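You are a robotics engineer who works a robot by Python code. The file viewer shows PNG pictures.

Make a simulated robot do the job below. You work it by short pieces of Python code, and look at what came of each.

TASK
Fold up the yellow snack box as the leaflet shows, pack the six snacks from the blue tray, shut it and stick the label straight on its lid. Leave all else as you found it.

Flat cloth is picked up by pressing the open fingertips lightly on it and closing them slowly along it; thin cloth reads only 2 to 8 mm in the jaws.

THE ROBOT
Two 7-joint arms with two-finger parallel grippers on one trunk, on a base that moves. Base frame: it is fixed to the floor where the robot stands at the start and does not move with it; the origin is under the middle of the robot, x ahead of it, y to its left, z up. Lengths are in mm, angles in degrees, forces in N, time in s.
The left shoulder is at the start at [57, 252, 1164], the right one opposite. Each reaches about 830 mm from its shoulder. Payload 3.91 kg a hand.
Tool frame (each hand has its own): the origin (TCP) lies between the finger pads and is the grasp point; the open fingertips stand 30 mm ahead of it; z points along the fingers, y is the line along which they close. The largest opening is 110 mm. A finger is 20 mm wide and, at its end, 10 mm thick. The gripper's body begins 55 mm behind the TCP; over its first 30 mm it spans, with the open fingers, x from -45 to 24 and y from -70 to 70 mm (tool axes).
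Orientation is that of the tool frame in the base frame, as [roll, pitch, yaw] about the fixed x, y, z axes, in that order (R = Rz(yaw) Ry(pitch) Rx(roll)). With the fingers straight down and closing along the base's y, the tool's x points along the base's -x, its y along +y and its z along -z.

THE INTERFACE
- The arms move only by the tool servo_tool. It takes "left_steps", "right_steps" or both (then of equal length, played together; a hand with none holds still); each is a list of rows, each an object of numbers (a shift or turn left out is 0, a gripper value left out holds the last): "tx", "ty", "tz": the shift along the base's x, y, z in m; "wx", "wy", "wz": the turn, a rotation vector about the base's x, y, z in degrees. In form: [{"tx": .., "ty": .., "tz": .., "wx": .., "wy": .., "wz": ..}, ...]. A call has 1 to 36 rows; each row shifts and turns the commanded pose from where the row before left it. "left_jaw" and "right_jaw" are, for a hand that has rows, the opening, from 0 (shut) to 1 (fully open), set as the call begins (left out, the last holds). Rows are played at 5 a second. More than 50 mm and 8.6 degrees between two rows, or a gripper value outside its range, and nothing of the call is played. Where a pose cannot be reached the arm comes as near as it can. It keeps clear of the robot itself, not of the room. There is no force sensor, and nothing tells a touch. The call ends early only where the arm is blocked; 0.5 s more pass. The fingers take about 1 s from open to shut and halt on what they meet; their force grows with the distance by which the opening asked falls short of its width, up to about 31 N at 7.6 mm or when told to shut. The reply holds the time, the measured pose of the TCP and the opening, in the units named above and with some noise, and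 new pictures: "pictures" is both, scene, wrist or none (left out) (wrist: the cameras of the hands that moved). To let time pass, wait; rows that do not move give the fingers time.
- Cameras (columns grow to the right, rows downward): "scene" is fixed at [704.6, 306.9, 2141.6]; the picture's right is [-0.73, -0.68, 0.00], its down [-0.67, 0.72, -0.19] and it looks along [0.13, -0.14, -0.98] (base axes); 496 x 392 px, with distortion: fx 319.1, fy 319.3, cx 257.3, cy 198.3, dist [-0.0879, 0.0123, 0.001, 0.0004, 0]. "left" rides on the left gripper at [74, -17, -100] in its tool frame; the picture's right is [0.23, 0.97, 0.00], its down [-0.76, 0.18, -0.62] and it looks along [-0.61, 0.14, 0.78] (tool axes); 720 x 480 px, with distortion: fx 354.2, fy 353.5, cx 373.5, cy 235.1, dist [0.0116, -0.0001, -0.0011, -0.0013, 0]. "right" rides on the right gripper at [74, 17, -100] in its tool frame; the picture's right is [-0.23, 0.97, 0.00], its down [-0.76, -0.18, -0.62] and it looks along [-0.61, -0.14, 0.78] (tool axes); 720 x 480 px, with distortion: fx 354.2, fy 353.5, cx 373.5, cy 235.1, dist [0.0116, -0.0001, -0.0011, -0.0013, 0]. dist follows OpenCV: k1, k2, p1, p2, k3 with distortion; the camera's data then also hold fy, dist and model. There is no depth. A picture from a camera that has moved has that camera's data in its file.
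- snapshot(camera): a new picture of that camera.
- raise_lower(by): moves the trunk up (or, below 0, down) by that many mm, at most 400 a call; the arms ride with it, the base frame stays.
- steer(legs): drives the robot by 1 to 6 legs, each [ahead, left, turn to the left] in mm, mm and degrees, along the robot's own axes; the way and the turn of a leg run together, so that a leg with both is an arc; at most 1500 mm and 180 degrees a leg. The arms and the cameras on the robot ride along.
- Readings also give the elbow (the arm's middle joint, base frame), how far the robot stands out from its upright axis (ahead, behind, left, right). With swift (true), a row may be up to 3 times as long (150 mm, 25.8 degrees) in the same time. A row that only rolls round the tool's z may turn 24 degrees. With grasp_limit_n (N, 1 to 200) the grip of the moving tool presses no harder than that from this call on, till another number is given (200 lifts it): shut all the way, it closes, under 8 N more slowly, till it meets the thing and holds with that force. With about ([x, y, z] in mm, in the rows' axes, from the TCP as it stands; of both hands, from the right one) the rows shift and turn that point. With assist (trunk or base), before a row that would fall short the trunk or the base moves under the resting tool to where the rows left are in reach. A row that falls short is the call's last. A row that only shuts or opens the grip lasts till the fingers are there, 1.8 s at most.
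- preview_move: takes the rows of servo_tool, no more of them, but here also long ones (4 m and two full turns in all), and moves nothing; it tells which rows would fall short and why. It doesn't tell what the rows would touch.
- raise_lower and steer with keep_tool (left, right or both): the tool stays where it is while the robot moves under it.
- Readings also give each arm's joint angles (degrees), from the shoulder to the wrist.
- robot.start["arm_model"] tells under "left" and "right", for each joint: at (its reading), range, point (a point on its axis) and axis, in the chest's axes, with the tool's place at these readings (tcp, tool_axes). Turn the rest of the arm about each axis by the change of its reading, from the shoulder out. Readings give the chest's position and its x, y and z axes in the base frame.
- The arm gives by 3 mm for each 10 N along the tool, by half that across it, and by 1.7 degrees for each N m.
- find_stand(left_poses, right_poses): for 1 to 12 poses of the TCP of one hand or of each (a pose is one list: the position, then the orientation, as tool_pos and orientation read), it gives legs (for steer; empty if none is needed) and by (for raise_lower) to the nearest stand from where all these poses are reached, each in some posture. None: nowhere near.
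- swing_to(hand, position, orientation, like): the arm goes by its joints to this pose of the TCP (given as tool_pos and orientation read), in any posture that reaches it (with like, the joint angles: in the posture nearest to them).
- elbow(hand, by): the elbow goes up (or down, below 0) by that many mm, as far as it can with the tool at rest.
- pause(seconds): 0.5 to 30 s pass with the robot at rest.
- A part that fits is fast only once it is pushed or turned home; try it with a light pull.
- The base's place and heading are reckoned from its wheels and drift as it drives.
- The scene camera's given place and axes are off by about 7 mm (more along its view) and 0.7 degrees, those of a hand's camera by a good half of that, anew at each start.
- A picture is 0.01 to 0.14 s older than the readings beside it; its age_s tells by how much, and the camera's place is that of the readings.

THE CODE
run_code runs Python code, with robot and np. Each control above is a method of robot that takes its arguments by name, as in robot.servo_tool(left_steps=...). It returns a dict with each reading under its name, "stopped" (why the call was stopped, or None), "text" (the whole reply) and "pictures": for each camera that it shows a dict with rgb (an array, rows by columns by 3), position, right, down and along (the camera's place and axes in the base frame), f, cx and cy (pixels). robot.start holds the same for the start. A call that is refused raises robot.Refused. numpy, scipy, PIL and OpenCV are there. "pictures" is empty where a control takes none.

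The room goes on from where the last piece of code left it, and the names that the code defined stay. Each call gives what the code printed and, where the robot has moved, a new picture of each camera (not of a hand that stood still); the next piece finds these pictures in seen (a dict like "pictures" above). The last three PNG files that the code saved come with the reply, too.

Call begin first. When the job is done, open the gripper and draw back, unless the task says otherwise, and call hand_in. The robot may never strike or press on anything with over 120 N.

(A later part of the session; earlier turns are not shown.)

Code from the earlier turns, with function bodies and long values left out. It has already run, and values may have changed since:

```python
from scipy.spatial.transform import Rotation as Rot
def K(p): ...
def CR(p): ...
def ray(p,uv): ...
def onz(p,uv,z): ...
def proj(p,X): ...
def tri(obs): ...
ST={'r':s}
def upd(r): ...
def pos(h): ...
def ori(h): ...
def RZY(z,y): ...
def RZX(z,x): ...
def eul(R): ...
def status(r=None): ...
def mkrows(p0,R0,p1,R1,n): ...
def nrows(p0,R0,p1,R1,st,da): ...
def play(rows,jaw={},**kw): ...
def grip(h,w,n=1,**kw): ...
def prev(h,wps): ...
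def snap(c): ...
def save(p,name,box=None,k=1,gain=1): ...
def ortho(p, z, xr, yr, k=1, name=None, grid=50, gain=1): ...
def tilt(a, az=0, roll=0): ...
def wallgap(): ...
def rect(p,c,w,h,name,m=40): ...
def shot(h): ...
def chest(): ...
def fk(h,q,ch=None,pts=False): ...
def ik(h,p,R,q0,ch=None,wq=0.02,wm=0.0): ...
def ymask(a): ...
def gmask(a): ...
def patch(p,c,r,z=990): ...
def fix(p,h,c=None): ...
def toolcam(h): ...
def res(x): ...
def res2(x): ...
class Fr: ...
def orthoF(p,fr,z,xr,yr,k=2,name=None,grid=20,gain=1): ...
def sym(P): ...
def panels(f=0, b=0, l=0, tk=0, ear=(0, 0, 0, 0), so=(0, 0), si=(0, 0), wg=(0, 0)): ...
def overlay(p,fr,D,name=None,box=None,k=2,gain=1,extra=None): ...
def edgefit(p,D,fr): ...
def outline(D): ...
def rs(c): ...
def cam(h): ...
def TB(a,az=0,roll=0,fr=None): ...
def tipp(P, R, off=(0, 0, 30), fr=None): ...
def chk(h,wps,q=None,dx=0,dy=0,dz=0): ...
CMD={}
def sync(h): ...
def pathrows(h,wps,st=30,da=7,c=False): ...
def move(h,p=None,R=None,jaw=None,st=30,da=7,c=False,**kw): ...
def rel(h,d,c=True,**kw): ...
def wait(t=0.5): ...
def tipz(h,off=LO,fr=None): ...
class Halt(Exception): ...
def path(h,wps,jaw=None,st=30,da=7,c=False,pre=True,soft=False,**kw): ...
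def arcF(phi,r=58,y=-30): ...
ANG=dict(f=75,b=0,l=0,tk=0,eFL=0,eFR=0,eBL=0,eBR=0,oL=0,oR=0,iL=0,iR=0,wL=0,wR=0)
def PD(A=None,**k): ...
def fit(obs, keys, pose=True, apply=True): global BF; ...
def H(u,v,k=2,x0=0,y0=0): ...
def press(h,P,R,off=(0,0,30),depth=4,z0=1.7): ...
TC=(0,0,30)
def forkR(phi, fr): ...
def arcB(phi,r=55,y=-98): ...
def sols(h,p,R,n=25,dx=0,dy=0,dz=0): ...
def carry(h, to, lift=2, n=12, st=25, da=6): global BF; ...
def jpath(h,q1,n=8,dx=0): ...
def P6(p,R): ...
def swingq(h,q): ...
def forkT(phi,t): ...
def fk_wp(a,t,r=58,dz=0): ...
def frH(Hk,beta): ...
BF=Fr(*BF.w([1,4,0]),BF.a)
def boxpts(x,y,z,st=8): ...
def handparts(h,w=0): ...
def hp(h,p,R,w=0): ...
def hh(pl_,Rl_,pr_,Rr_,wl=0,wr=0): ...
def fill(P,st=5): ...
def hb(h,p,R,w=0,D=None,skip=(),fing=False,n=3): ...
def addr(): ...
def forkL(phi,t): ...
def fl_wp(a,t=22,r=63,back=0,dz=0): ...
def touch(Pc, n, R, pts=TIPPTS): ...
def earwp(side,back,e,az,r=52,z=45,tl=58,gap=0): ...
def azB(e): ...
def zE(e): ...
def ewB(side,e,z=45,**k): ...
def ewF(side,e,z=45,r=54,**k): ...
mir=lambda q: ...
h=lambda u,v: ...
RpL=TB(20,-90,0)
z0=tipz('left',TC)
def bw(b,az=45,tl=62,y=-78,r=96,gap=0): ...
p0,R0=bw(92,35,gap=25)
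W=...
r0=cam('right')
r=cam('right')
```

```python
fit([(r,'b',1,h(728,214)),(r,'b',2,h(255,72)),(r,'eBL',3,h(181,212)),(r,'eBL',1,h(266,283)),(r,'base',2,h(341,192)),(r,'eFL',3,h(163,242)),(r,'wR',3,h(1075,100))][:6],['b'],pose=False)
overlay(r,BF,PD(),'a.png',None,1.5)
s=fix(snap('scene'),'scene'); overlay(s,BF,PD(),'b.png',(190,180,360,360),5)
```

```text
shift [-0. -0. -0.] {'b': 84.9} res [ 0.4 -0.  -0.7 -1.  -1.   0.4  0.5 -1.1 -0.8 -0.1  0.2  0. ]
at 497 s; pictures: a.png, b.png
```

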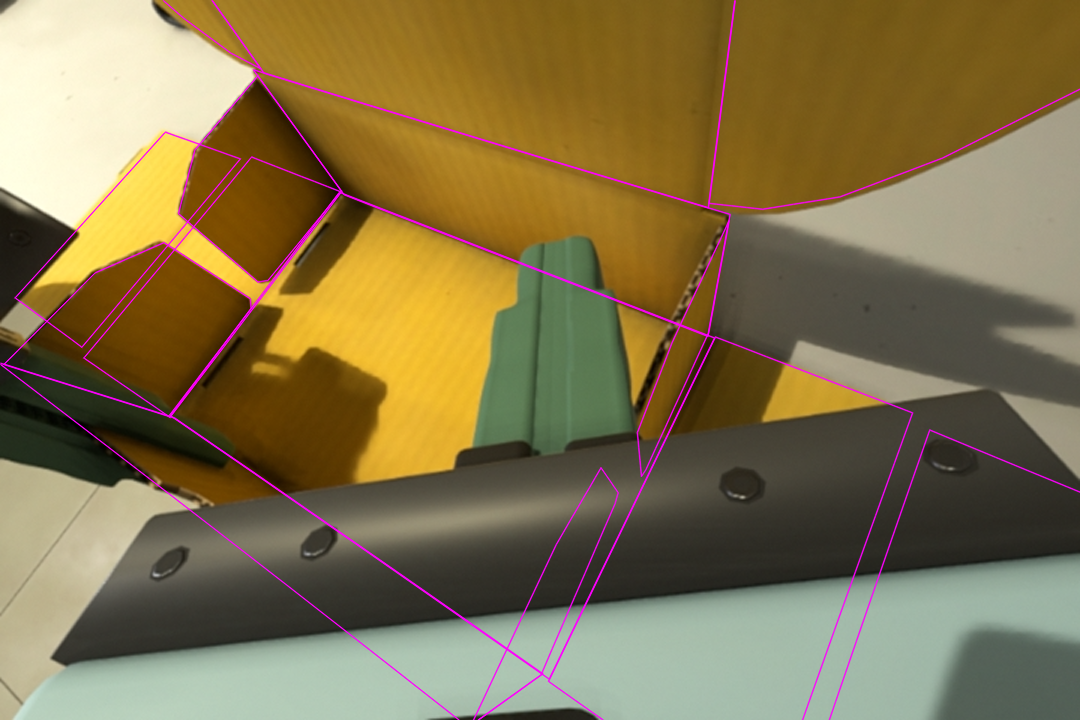

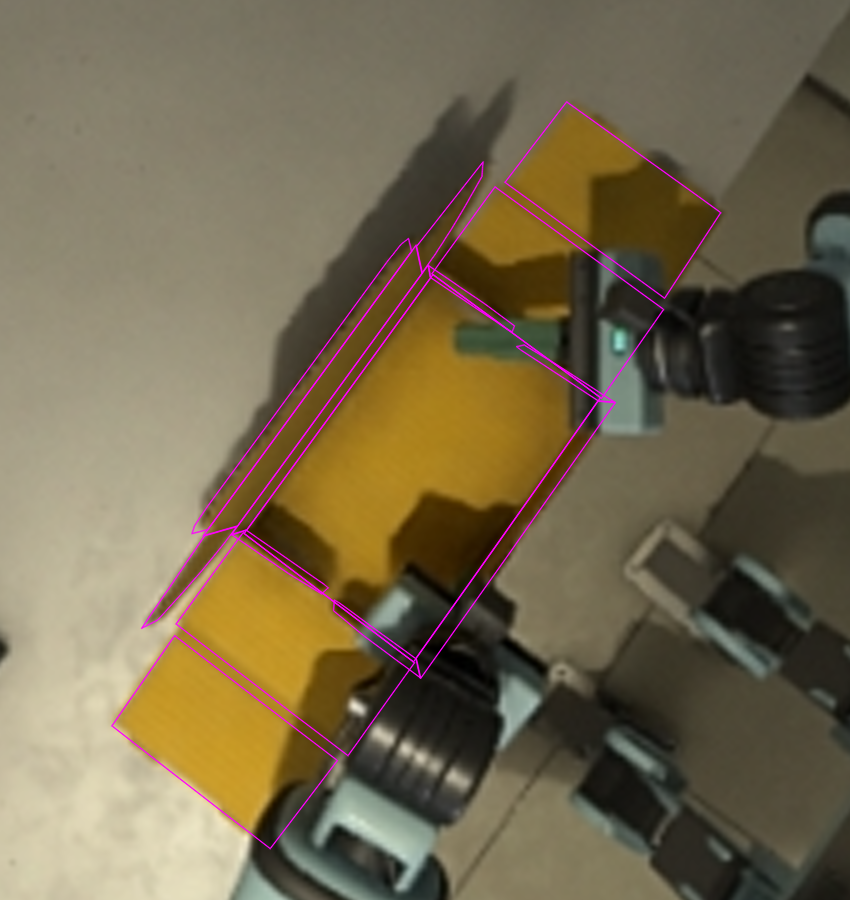

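```python
def side2d(o,T,r):
    # point on mid plane of inner panel (outward coordinate u=|y|, z), direction and outer normal
    a=np.radians(o);b=a+np.radians(T/2);c=a+np.radians(T)
    e=lambda t:np.array([np.cos(t),np.sin(t)])
    P=np.array([113.5,-1])+78.5*e(a)+7*e(b)+r*e(c)
    return P,e(c),np.array([np.sin(c),-np.cos(c)])
def sA(side,o,T,r=50,x=-8,tl=58,az=90,gap=0,roll=180):
    sg=1 if side=='L' else -1;P,d,n=side2d(o,T,r);P=P+n*(1.5+gap)
    R=TB(tl,-sg*az,roll);return (touch([x,sg*P[0],P[1]],[0,sg*n[0],n[1]],R),R)
RA=TB(58,90,180)
W=[(tipp((-8,-300,60),RA),RA),(tipp((-8,-300,9.5),RA),RA),(tipp((-8,-250,9.5),RA),RA)]
S=[(20,10),(40,16),(60,20),(80,24),(90,26),(90,50),(90,70),(90,90)]
W2=[sA('R',o,T,tl=np.interp(T,[26,90],[58,45])) for o,T in S]
for dy in (0,40): 
    print(dy);chk('right',W+W2,q=[80,59,-80,83,-40,66,-84],dy=dy)
for (o,T),(p,R) in zip(S,W2): print(o,T,BF.l(p+R.apply(TC)).round(),hb('right',p,R,0,PD(oR=o,iR=T),n=2),hh(pos('left'),ori('left'),p,R,3,0))
```

```text
0
r [ 75.  70. -74.  82. -38.  77. -90.] err 0.0 0.0 elbow [ 364. -231. 1209.] wrist [ 663. -166. 1169.]
r [ 68.  67. -72.  79. -40.  75. -95.] err 0.0 0.0 elbow [ 367. -224. 1186.] wrist [ 663. -166. 1119.]
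r [ 66.  66. -69.  86. -43.  69. -89.] err 0.0 0.0 elbow [ 372. -219. 1177.] wrist [ 657. -117. 1119.]
r [ 68.  67. -67.  89. -44.  70. -83.] err 0.0 0.0 elbow [ 371. -222. 1188.] wrist [ 656. -109. 1153.]
r [ 73.  66. -67.  94. -45.  69. -75.] err 0.0 0.0 elbow [ 378. -221. 1200.] wrist [ 653.  -81. 1200.]
r [ 77.  64. -67.  99. -47.  66. -66.] err 0.0 0.0 elbow [ 393. -211. 1206.] wrist [ 648.  -38. 1230.]
r [ 79.  59. -68. 103. -52.  61. -58.] err 0.0 0.0 elbow [ 416. -193. 1204.] wrist [ 642.   14. 1242.]
r [ 79.  56. -68. 104. -55.  59. -54.] err 0.0 0.0 elbow [ 427. -181. 1199.] wrist [ 639.   40. 1239.]
r [ 81.  53. -70. 105. -61.  59. -48.] err 0.0 0.0 elbow [ 441. -167. 1202.] wrist [ 636.   68. 1243.]
r [ 83.  50. -72. 105. -66.  60. -44.] err 0.0 0.0 elbow [ 450. -157. 1204.] wrist [ 634.   88. 1243.]
r [ 84.  49. -74. 105. -70.  61. -41.] err 0.0 0.0 elbow [ 458. -148. 1205.] wrist [ 632.  104. 1239.]
40
r [ 77.  70. -76.  75. -37.  83. -94.] err 0.0 0.0 elbow [ 358. -193. 1212.] wrist [ 663. -166. 1169.]
r [  70.   68.  -74.   71.  -38.   81. -100.] err 0.0 0.0 elbow [ 363. -186. 1191.] wrist [ 663. -166. 1119.]
r [ 67.  67. -71.  80. -40.  74. -94.] err 0.0 0.0 elbow [ 363. -184. 1185.] wrist [ 657. -117. 1119.]
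r [ 70.  68. -69.  84. -41.  75. -88.] err 0.0 0.0 elbow [ 361. -188. 1195.] wrist [ 656. -109. 1153.]
r [ 75.  69. -69.  90. -42.  73. -80.] err 0.0 0.0 elbow [ 364. -189. 1208.] wrist [ 653.  -81. 1200.]
r [ 78.  67. -68.  96. -44.  70. -72.] err 0.0 0.0 elbow [ 375. -182. 1213.] wrist [ 648.  -38. 1230.]
r [ 80.  63. -68. 100. -47.  65. -64.] err 0.0 0.0 elbow [ 394. -168. 1211.] wrist [ 642.   14. 1242.]
r [ 79.  60. -68. 102. -50.  62. -60.] err 0.0 0.0 elbow [ 405. -158. 1206.] wrist [ 639.   40. 1239.]
r [ 81.  57. -70. 103. -57.  62. -54.] err 0.0 0.0 elbow [ 418. -147. 1207.] wrist [ 636.   68. 1243.]
r [ 83.  55. -72. 104. -62.  62. -50.] err 0.0 0.0 elbow [ 427. -139. 1208.] wrist [ 634.   88. 1243.]
r [ 84.  54. -74. 105. -66.  63. -47.] err 0.0 0.0 elbow [ 435. -131. 1209.] wrist [ 632.  104. 1239.]
20 10 [  -8. -242.   44.] [(59, 'body', 'iR'), (103, 'cam', 'iR')] (279, 'fing', 'fing')
40 16 [  -8. -215.   91.] [(66, 'body', 'iR'), (105, 'cam', 'iR')] (246, 'body', 'fing')
60 20 [  -8. -171.  121.] [(66, 'body', 'wR'), (74, 'body', 'iR')] (202, 'body', 'fing')
80 24 [  -8. -119.  133.] [(31, 'body', 'wR'), (81, 'body', 'iR')] (152, 'body', 'fing')
90 26 [ -8. -92. 130.] [(26, 'body', 'wR'), (56, 'body', 'l')] (126, 'body', 'fing')
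90 50 [ -8. -75. 119.] [(25, 'body', 'wR'), (38, 'body', 'l')] (107, 'body', 'fing')
90 70 [ -8. -65. 106.] [(25, 'body', 'wR'), (30, 'body', 'l')] (98, 'body', 'fing')
90 90 [ -8. -59.  91.] [(24, 'body', 'wR'), (27, 'body', 'l')] (95, 'body', 'fing')
at 497 s; pictures: none, as the robot has not moved
```

```python
W=[(pos('right')+[0,0,35],ori('right')),(tipp((10,-130,135),TB(62,60,180)),TB(62,60,180)),(tipp((-8,-220,110),RA),RA),(tipp((-8,-297,60),RA),RA),(tipp((-8,-297,10),RA),RA)]
path('right',W,st=35,da=7);wait();print(wallgap(),tipz('right',TC));sync('right')
HOLD=CMD['left']
def rollbox(h,a,sg):
    # tip the box about the crease on side sg (+1 left)
    Q=Rot.from_rotvec(BF.R.apply([1,0,0])*np.radians(-sg*a));c=BF.w([0,sg*113.5,-2.5])
    move(h,c+Q.apply(HOLD[0]-c),Q*HOLD[1],c=True,da=1.5)
rollbox('left',5,1);wait()
r=cam('right');overlay(r,BF,PD(),'a.png',None,1.5);status()
```

```text
211 [  -6.2 -296.4    8.4]
left [534.3, 369.6, 1054.2] [-180.0, 25.0, 96.3] w 2.7 q [76.6, 29.7, -70.3, 114.1, 80.5, -80.5, -10.5] el [410.9, 730.7, 1156.3]
right [645.6, -2.4, 1016.8] [-179.7, -57.9, 96.1] w 0.0 q [44.7, 59.3, -34.0, 79.2, -57.6, 85.1, -84.9] el [356.3, -205.3, 1123.9]
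stopped None base [165.7, 306.5, 6.3] chest [149.9, 302.8, 1259.2] t 503.8
at 504 s; pictures: scene, right, left, a.png
```

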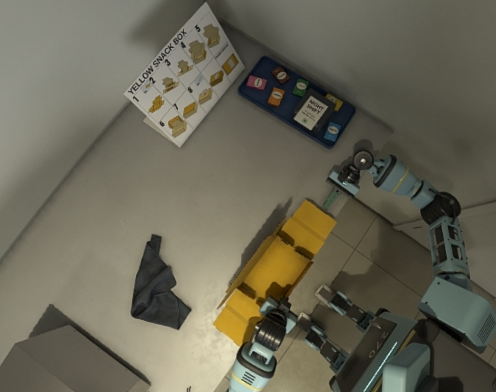

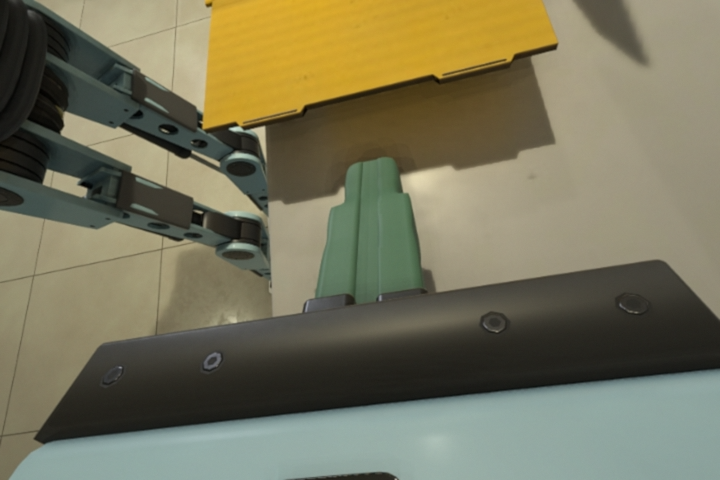

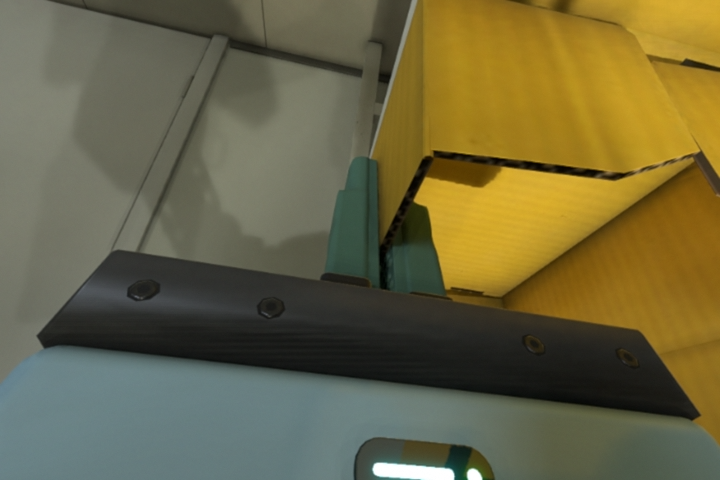

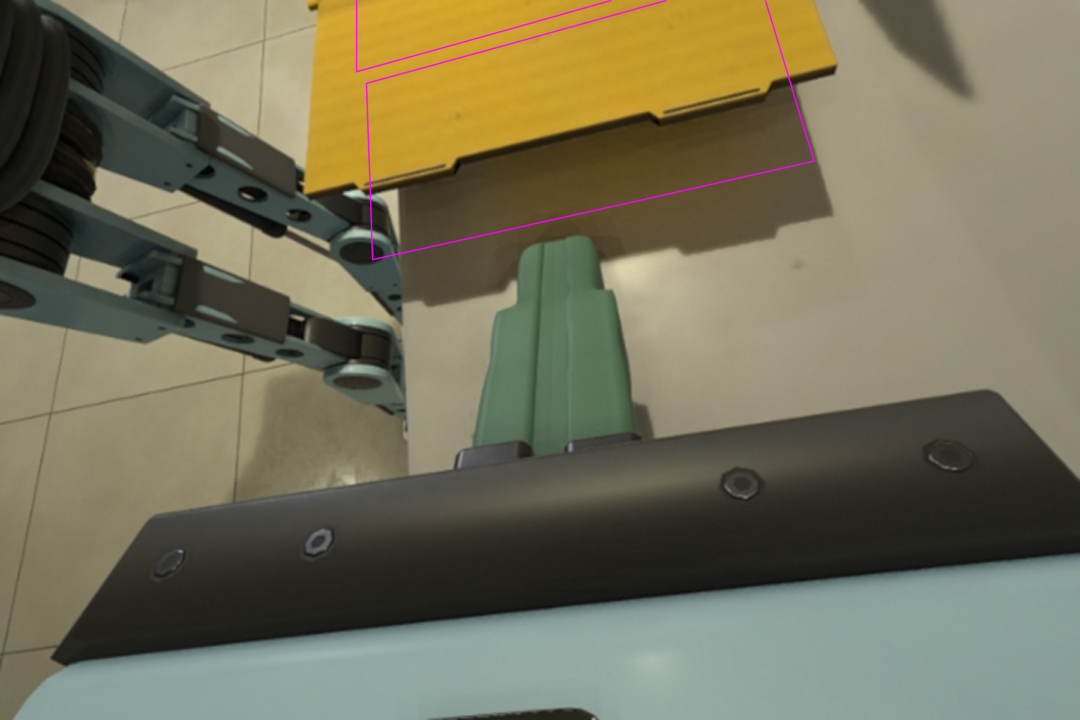

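```python
path('right',[(tipp((-5,-262,11),RA),RA),(tipp((-5,-250,14),RA),RA)],c=True,st=8)
rollbox('left',0,1)
S=[(13,6),(20,9),(28,12),(36,15),(45,18)]
path('right',[sA('R',o,T,x=-5) for o,T in S],c=True,st=12);wait()
r=cam('right');overlay(r,BF,PD(oR=45,iR=18),'a.png',None,1.5)
l=cam('left');overlay(l,BF,PD(oR=45,iR=18),'b.png',None,1.5);print(pos('right')-CMD['right'][0],wallgap())
```

```text
[-0.7  0.2  0.6] 215
at 511 s; pictures: scene, right, left, a.png, b.png
```

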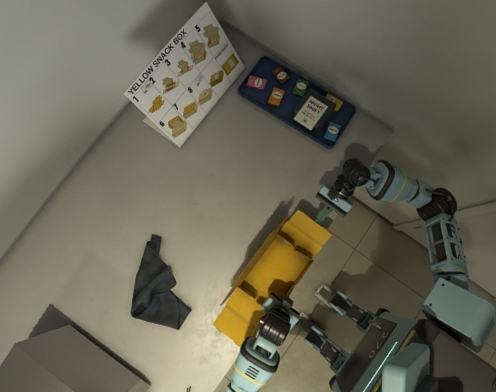

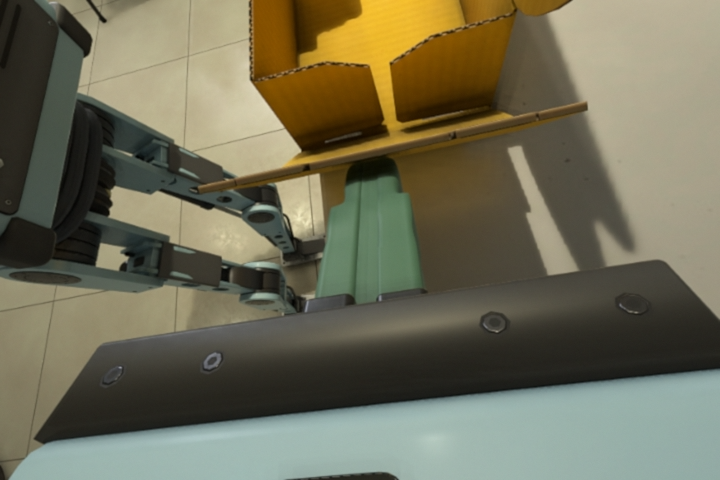

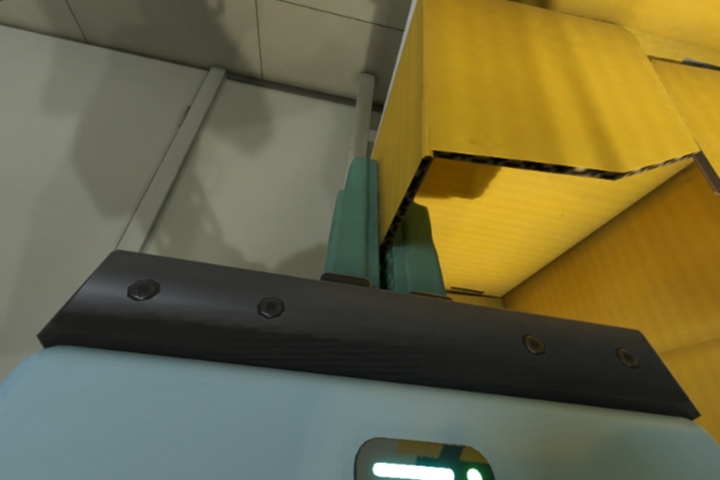

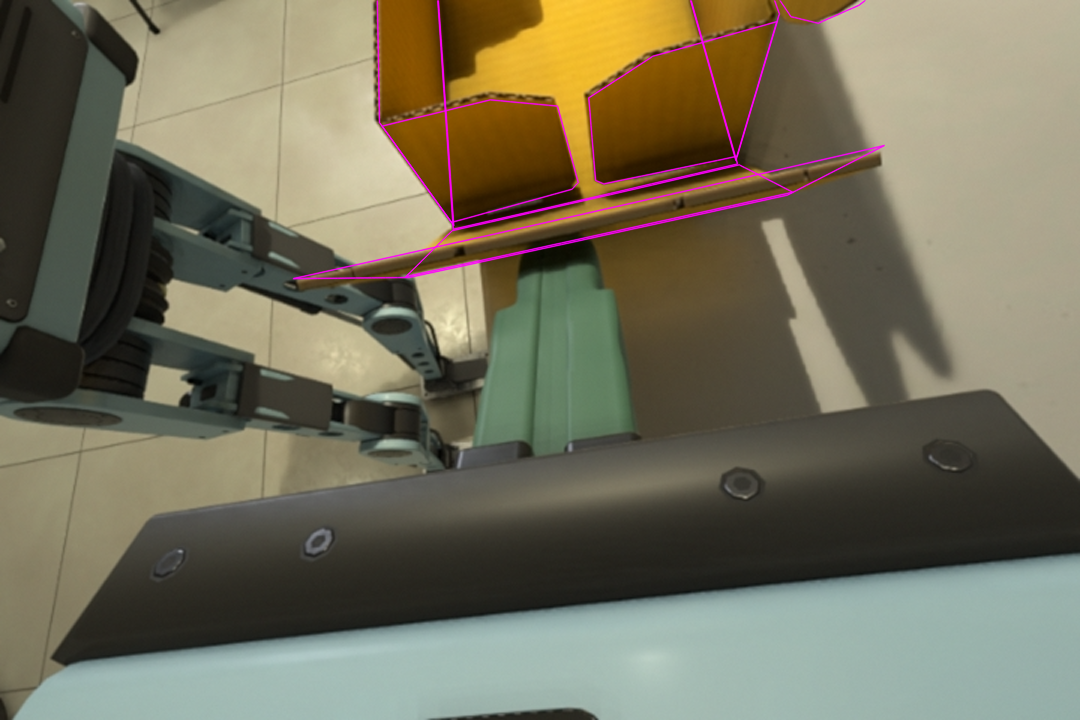

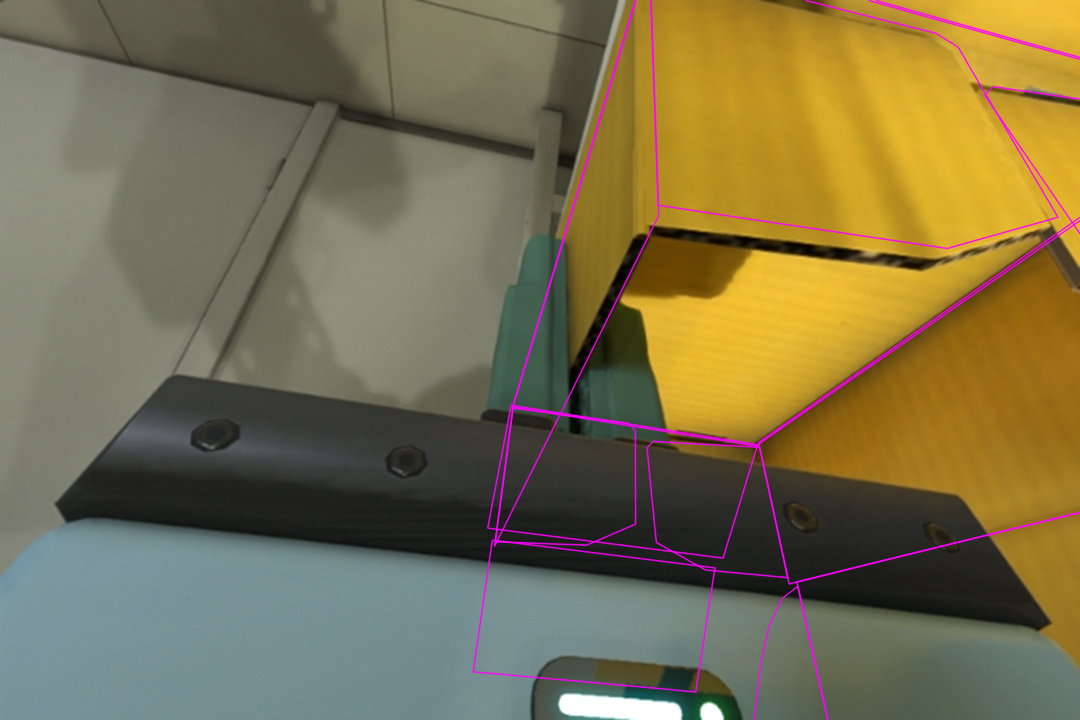

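```python
S=[(53,19),(61,20),(69,22),(77,24),(84,25),(90,27),(90,40),(90,52),(90,64)]
tlA=lambda T:np.interp(T,[26,100],[58,40])
path('right',[sA('R',o,T,x=-5,tl=tlA(T)) for o,T in S],c=True,st=12);wait()
r=cam('right');overlay(r,BF,PD(oR=90,iR=64),'a.png',None,1.5)
s=fix(snap('scene'),'scene'); overlay(s,BF,PD(oR=90,iR=64),'b.png',(190,180,360,360),5);print(pos('right')-CMD['right'][0],wallgap())
```

```text
[-0.9 -0.3  2.4] 271
at 516 s; pictures: scene, right, a.png, b.png
```

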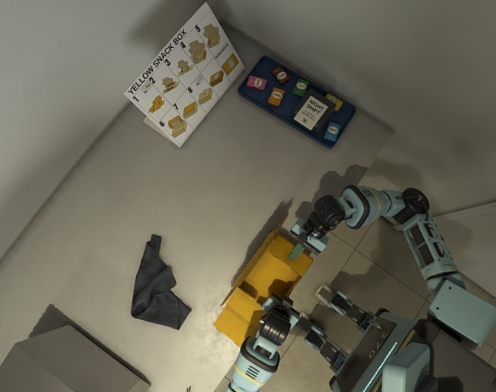

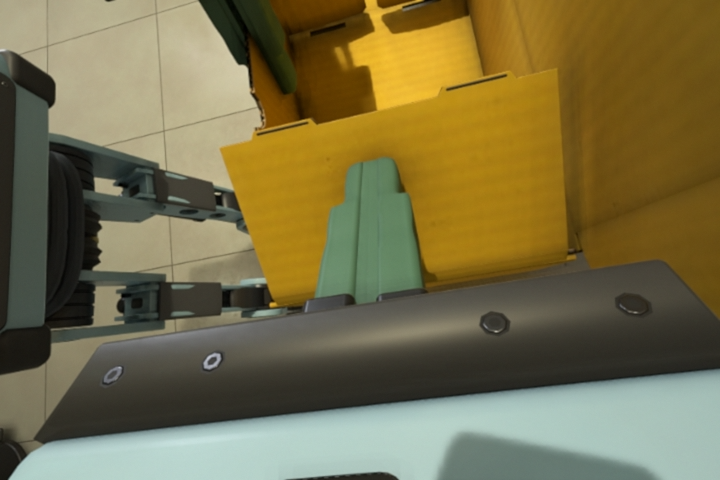

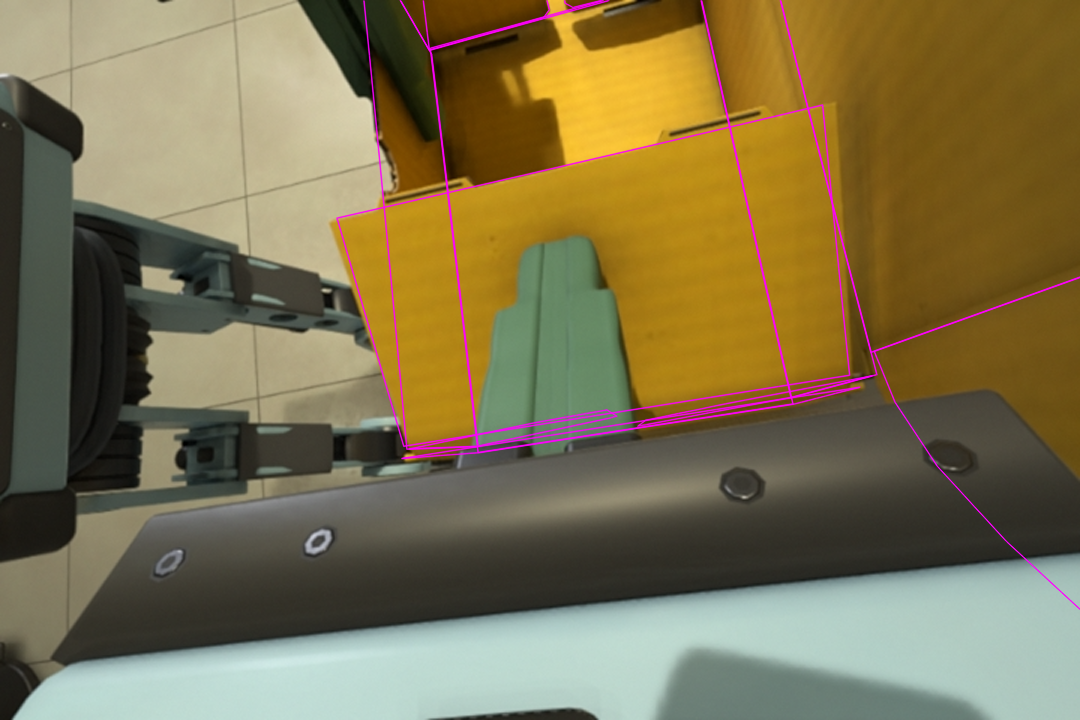

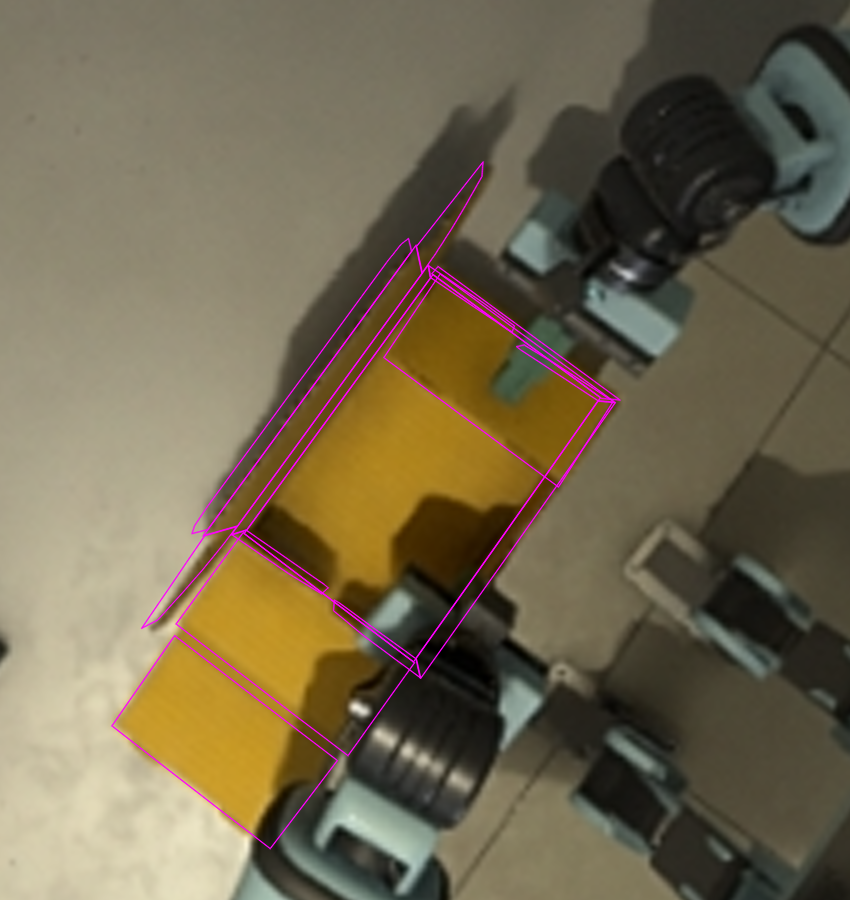

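```python
S=[(90,74),(90,84),(90,94),(90,102),(90,110)]
tlA=lambda T:np.interp(T,[26,100,120],[58,40,32])
path('right',[sA('R',o,T,x=-5,tl=tlA(T)) for o,T in S],c=True,st=8);wait()
r=cam('right');overlay(r,BF,PD(oR=90,iR=110),'a.png',None,1.5)
s=fix(snap('scene'),'scene'); overlay(s,BF,PD(oR=90,iR=110),'b.png',(190,180,360,360),5);print(pos('right')-CMD['right'][0],wallgap())
```

```text
[-1.3 -1.4  1.4] 292
at 518 s; pictures: scene, right, a.png, b.png
```

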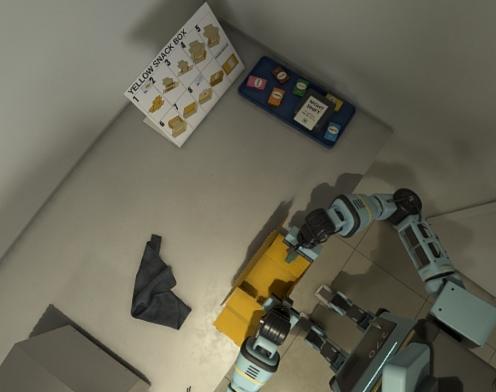

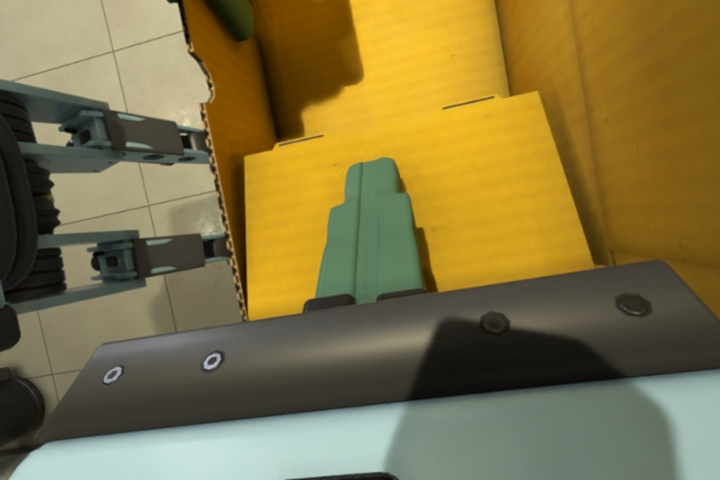

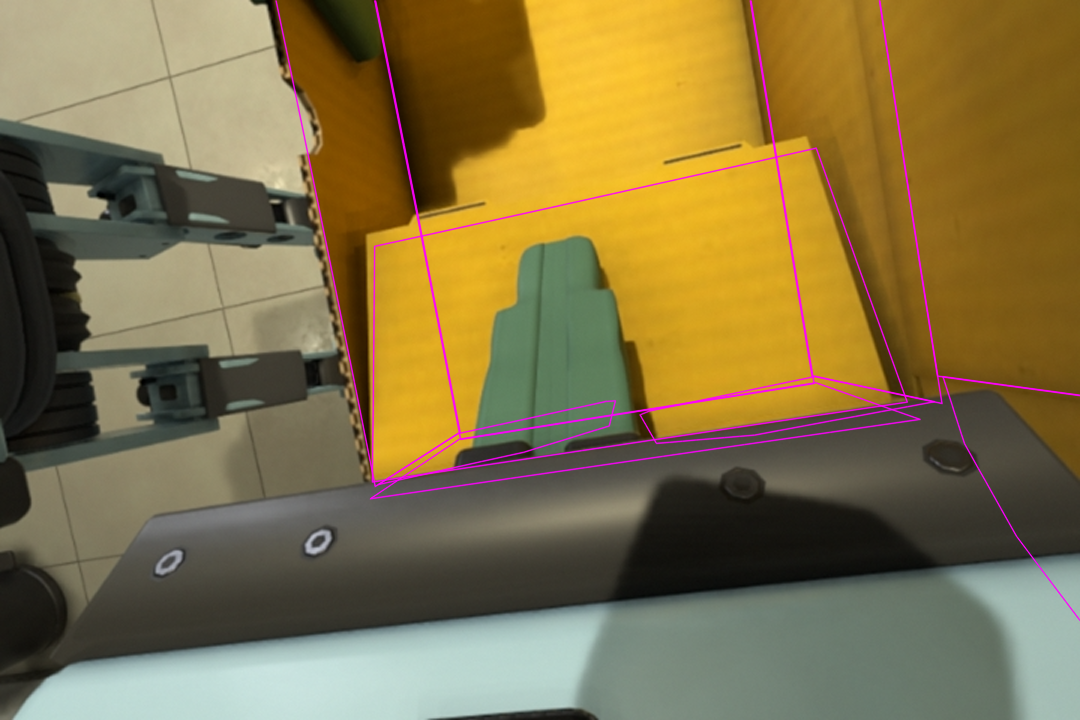

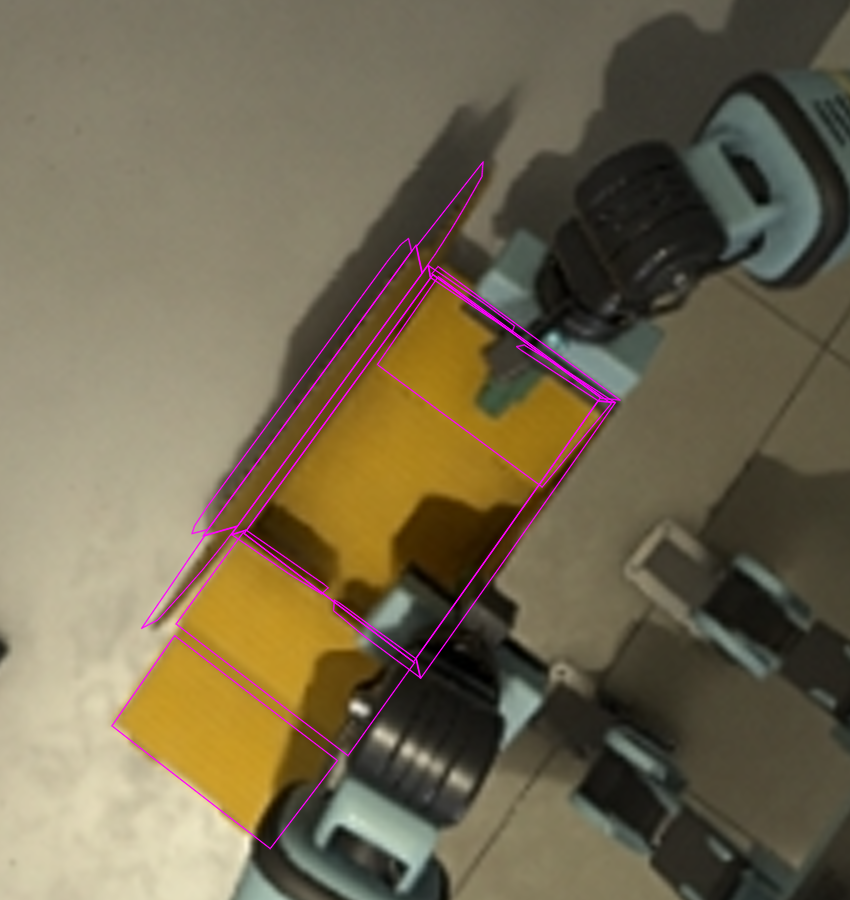

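```python
S=[(85,102),(80,95),(74,87),(68,79),(62,70),(56,62)]
path('right',[sA('R',o,T,x=-5,tl=tlA(T)) for o,T in S]+[sA('R',56,62,x=-5,tl=45,gap=35)],c=True,st=12);wait()
r=cam('right');overlay(r,BF,PD(oR=58,iR=64),'a.png',None,1.5)
RV=TB(0,0,0)
W=[(tipp((-5,-200,170),TB(30,90,210)),TB(30,90,210)),(tipp((-5,-200,170),TB(15,90,240)),TB(15,90,240)),(tipp((0,-200,160),RV),RV)]
print((RV.inv()*TB(0,90,270)).magnitude(),(RV.inv()*TB(0,90,90)).magnitude())
```

```text
3.141592653589793 0.0
at 523 s; pictures: scene, right, a.png
```

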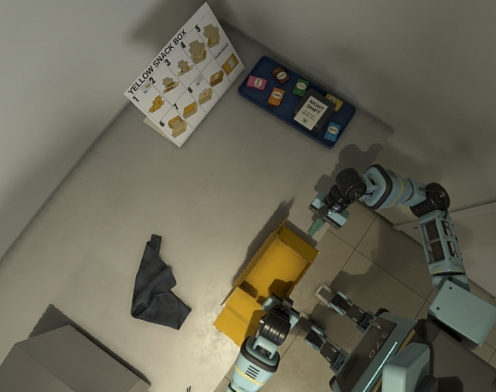

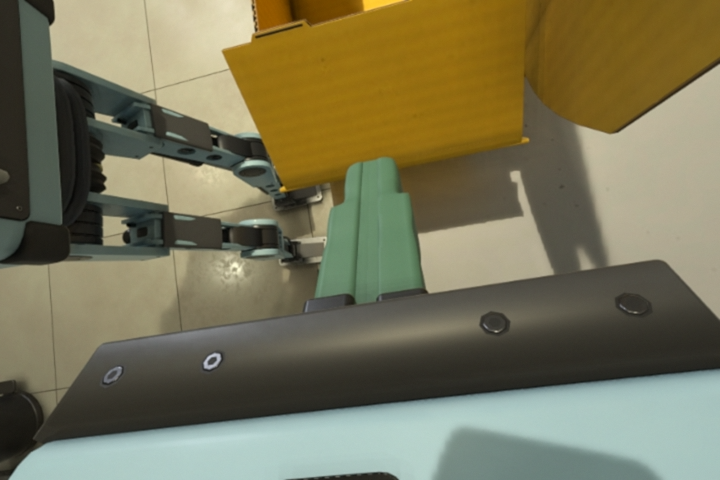

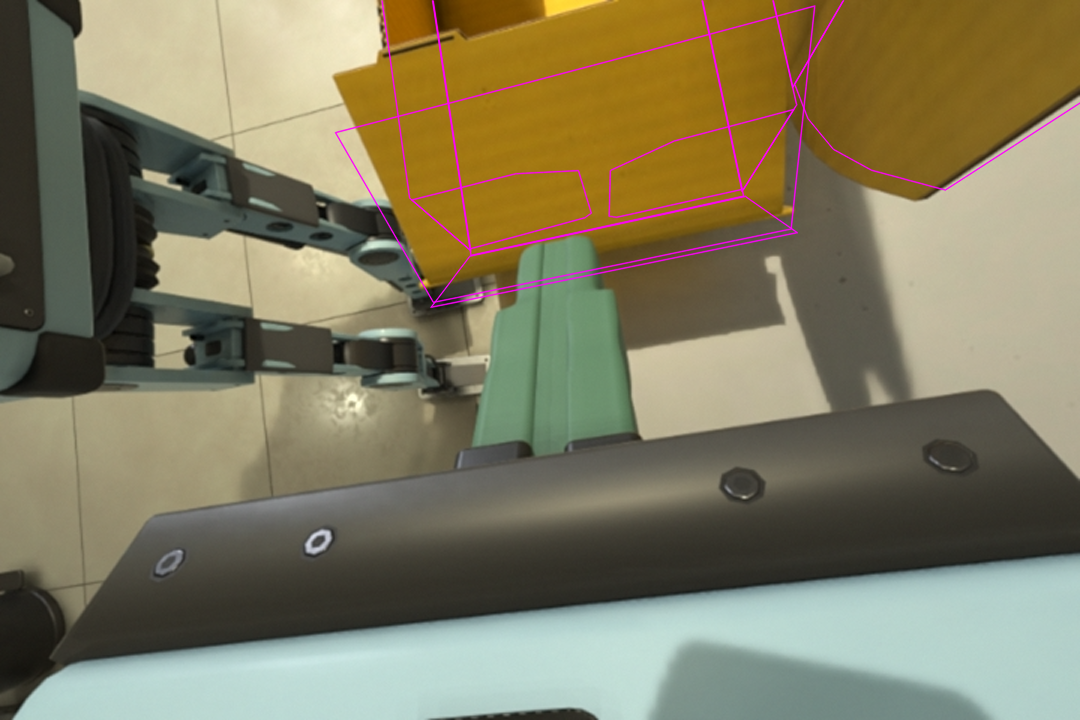

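```python
rA=r;ANG.update(oR=62,iR=66)
W=[(tipp((-5,-200,165),TB(30,90,150)),TB(30,90,150)),(tipp((-5,-200,165),TB(15,90,120)),TB(15,90,120)),(tipp((0,-200,160),RV),RV)]
chk('right',W+[(tipp((0,-110,60),RV),RV),(tipp((0,-110,20),RV),RV)])
for p,R in W: print(hb('right',p,R,0,fing=True,n=2),hh(pos('left'),ori('left'),p,R,3,0))
path('right',W,st=30);grip('right',90);wait();sync('right')
r=cam('right');overlay(r,BF,PD(),'a.png',None,1.5);status()
```

```text
r [ 98.  58. -74. 100. -65.  85. -76.] err 0.0 0.0 elbow [ 426. -190. 1263.] wrist [ 646.   10. 1348.]
r [ 113.   53.  -90.  100.  -69.   89. -101.] err 0.0 0.0 elbow [ 441. -167. 1312.] wrist [ 639.   62. 1370.]
r [ 120.   45. -100.   99.  -74.   93. -126.] err 0.1 0.0 elbow [ 460. -132. 1347.] wrist [ 638.  119. 1372.]
r [ 109.   34. -101.  100.  -82.   83. -115.] err 0.0 0.0 elbow [ 503.  -72. 1305.] wrist [ 628.  209. 1272.]
r [ 104.   33. -101.  100.  -87.   81. -114.] err 0.0 0.0 elbow [ 506.  -71. 1279.] wrist [ 628.  209. 1232.]
[(84, 'body', 'wR'), (85, 'fing', 'wR')] (232, 'body', 'fing')
[(79, 'body', 'wR'), (82, 'fing', 'wR')] (228, 'body', 'fing')
[(72, 'body', 'wR'), (78, 'body', 't')] (198, 'body', 'body')
left [534.8, 365.1, 1049.5] [179.8, 20.2, 96.2] w 2.7 q [78.4, 26.7, -72.6, 112.4, 79.5, -84.1, -8.5] el [418.8, 711.9, 1160.2]
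right [640.4, 119.9, 1183.4] [179.8, 0.0, -173.1] w 89.8 q [105.6, 44.8, -80.2, 98.8, -82.1, 103.9, -125.1] el [474.0, -130.5, 1295.5]
stopped None base [165.7, 306.5, 6.3] chest [149.9, 304.2, 1258.7] t 527.6
at 528 s; pictures: scene, right, a.png
```

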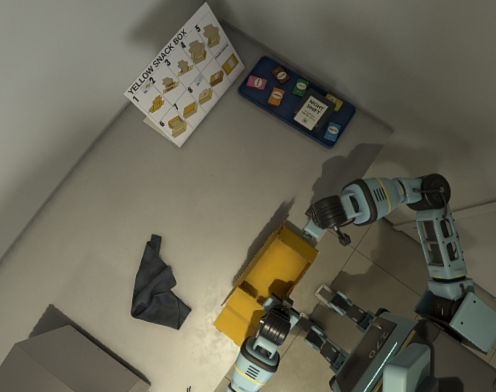

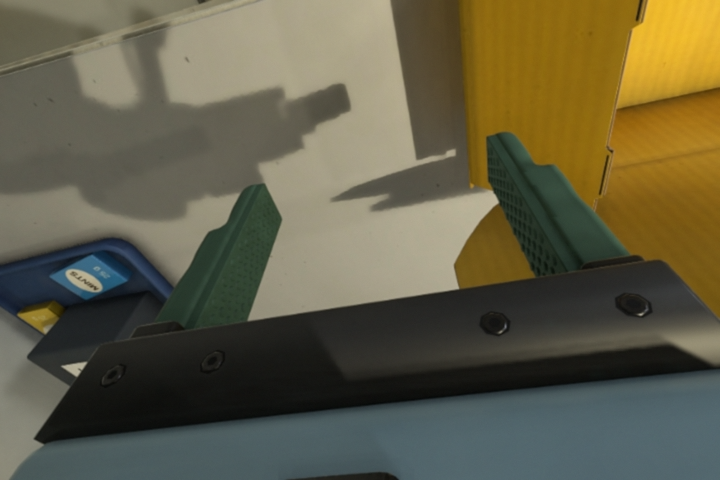

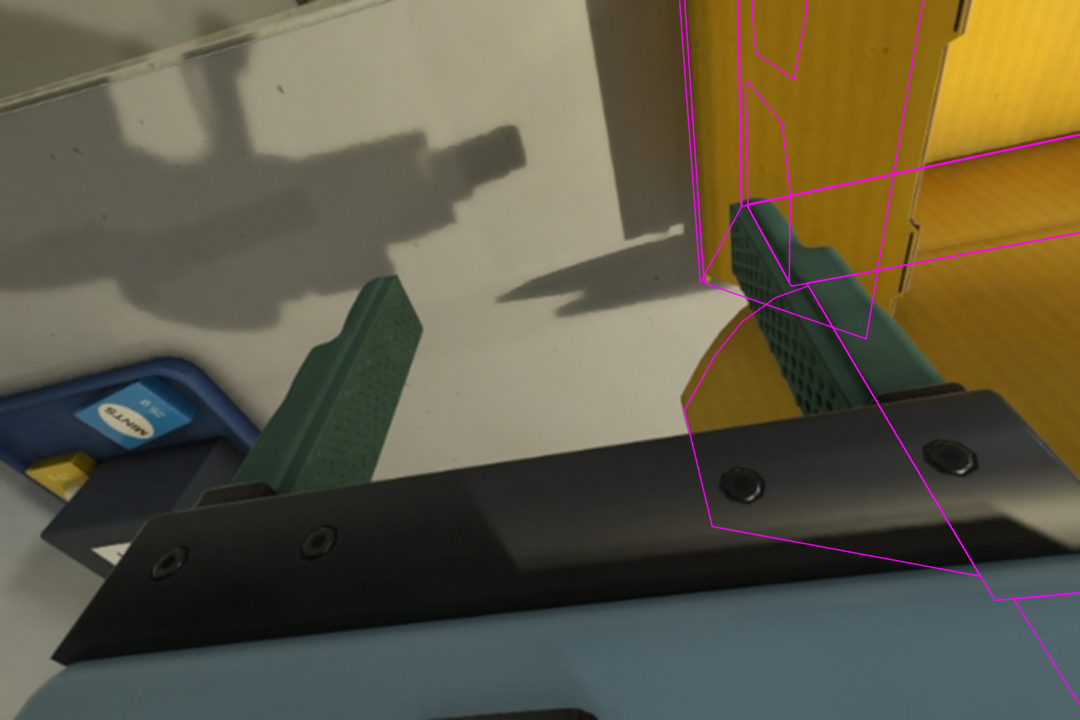

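```python
fit([(rA,'oR',1,h(425,287)),(rA,'oR',2,h(793,210)),(rA,'iR',1,h(334,76)),(rA,'wR',4,h(920,199)),(r,'oR',2,h(706,280)),(r,'wR',4,h(682,400)),(r,'iR',2,h(893,322))],['oR','iR','b'])
print(BF.o,BF.a,tipz('left',TC))
overlay(r,BF,PD(),'a.png',None,1.5);overlay(rA,BF,PD(),'b.png',None,1.5)
```

```text
shift [-1.1 -0.9  0. ] {'oR': 65.0, 'iR': 70.7, 'b': 86.8} res [-1.1  0.2 -0.1 -0.1  0.5  0.1 -0.1 -0.3  0.3  0.3 -0.3  0.1 -0.2  0.1]
[614.1 317.2 992.5] 6.54384912976439 [-73.2  46.3  28.9]
at 528 s; pictures: a.png, b.png
```

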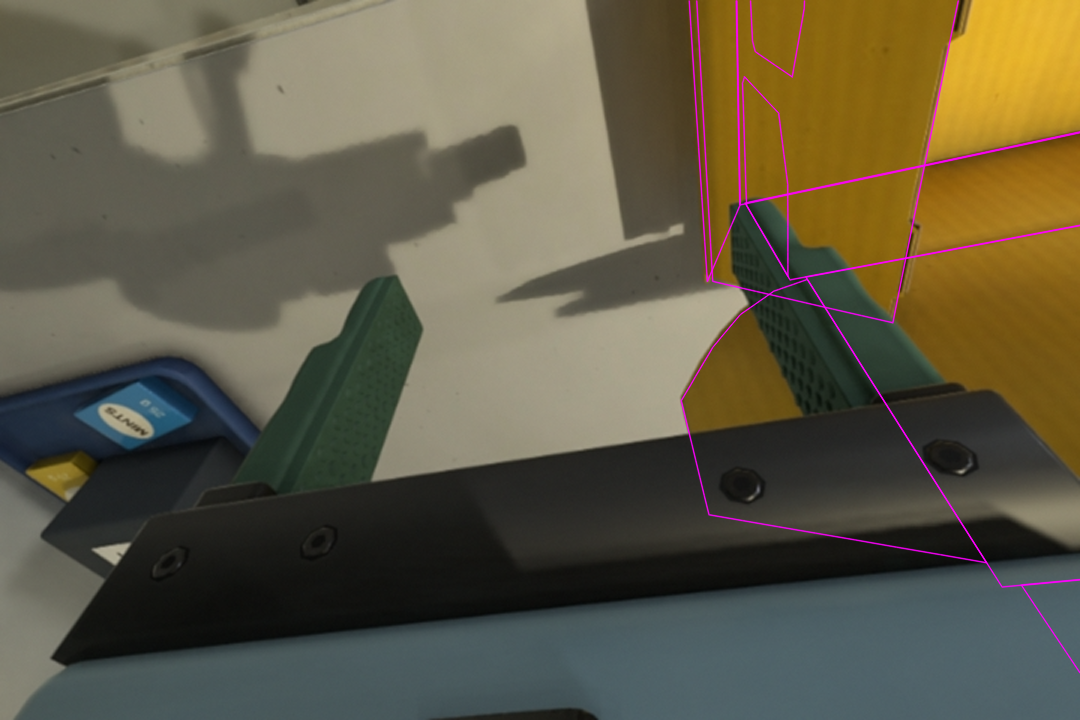

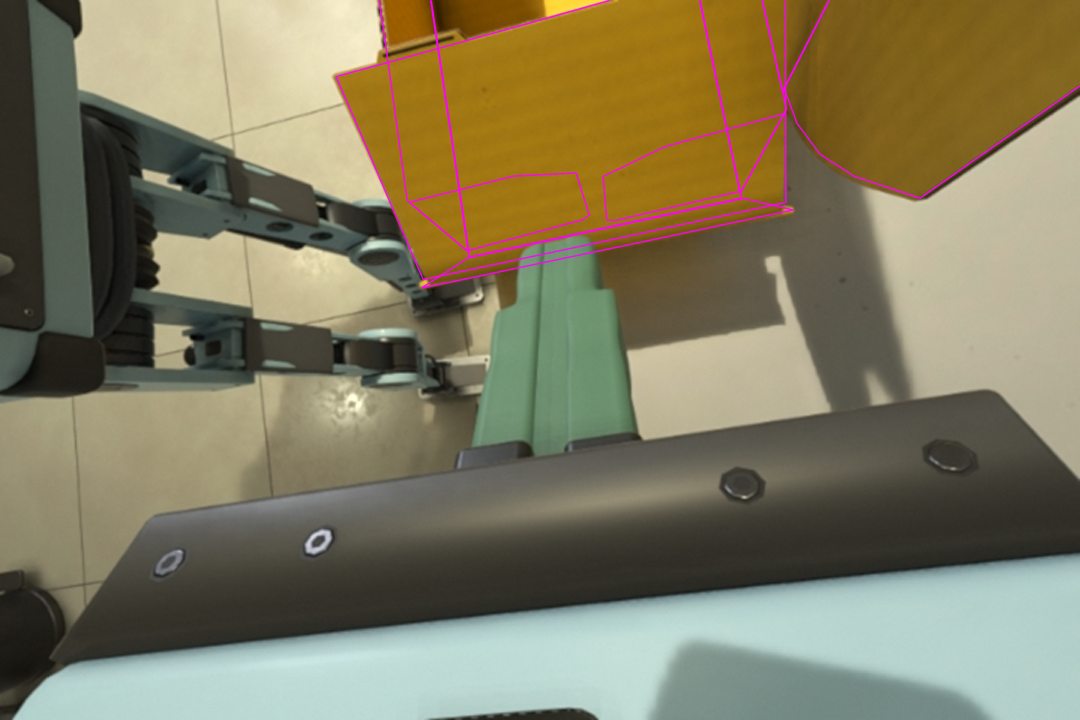

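```python
def sB(side,o,T,w=None,r=55,gap=0,x=0):
    # inner finger's pad corner at r on the inner panel; returns (p,R), opening
    sg=1 if side=='L' else -1;c=o+T
    if c>=180: P,d,n=side2d(o,T,r);P=P+n*(1.5+gap)
    else:
        P,d,n=side2d(o,T,r+9);P=P+n*(1.5+gap)+[9,0]
    if w is None: w=115.3-P[0]
    R=TB(0,0,0);return (tipp((x,sg*(P[0]+w/2),P[1]),R),R),w
RV=TB(0,0,0)
S=[(65,71),(71,78),(77,85),(83,92),(89,99),(90,108),(90,114),(90,120)]
for o,T in S: (p,R),w=sB('R',o,T,90);print(o,T,BF.l(p).round(1),hb('right',p,R,90,PD(oR=o,iR=T),n=2),hh(pos('left'),ori('left'),p,R,3,90))
path('right',[sB('R',65,71,90,gap=25)[0]],st=25)
path('right',[sB('R',o,T,90)[0] for o,T in S],c=True,st=8);wait()
r=cam('right');overlay(r,BF,PD(oR=90,iR=120),'a.png',None,1.5);print(pos('right')-CMD['right'][0],wallgap())
```

```text
65 71 [   0.  -154.4  152.6] [(40, 'body', 'wR'), (50, 'body', 'l')] (134, 'body', 'fing')
71 78 [  -0.  -136.6  144. ] [(40, 'body', 'wR'), (41, 'body', 'l')] (116, 'body', 'fing')
77 85 [  -0.  -121.3  132.8] [(39, 'body', 'l'), (39, 'body', 'wR')] (102, 'body', 'fing')
83 92 [   0.  -109.   119.4] [(39, 'body', 'l'), (39, 'body', 'wR')] (90, 'body', 'body')
89 99 [   0. -100.  106.] [(38, 'body', 'l'), (38, 'body', 'wR')] (77, 'body', 'body')
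90 108 [  -0.  -100.1   96. ] [(37, 'body', 'l'), (37, 'body', 'wR')] (74, 'body', 'body')
90 114 [   0.  -101.8   90.3] [(37, 'body', 'l'), (37, 'body', 'wR')] (74, 'body', 'body')
90 120 [  -0.  -104.1   84.8] [(37, 'body', 'l'), (37, 'body', 'wR')] (74, 'body', 'body')
[-0.7 -0.7 -0.6] 327
at 534 s; pictures: scene, right, a.png
```

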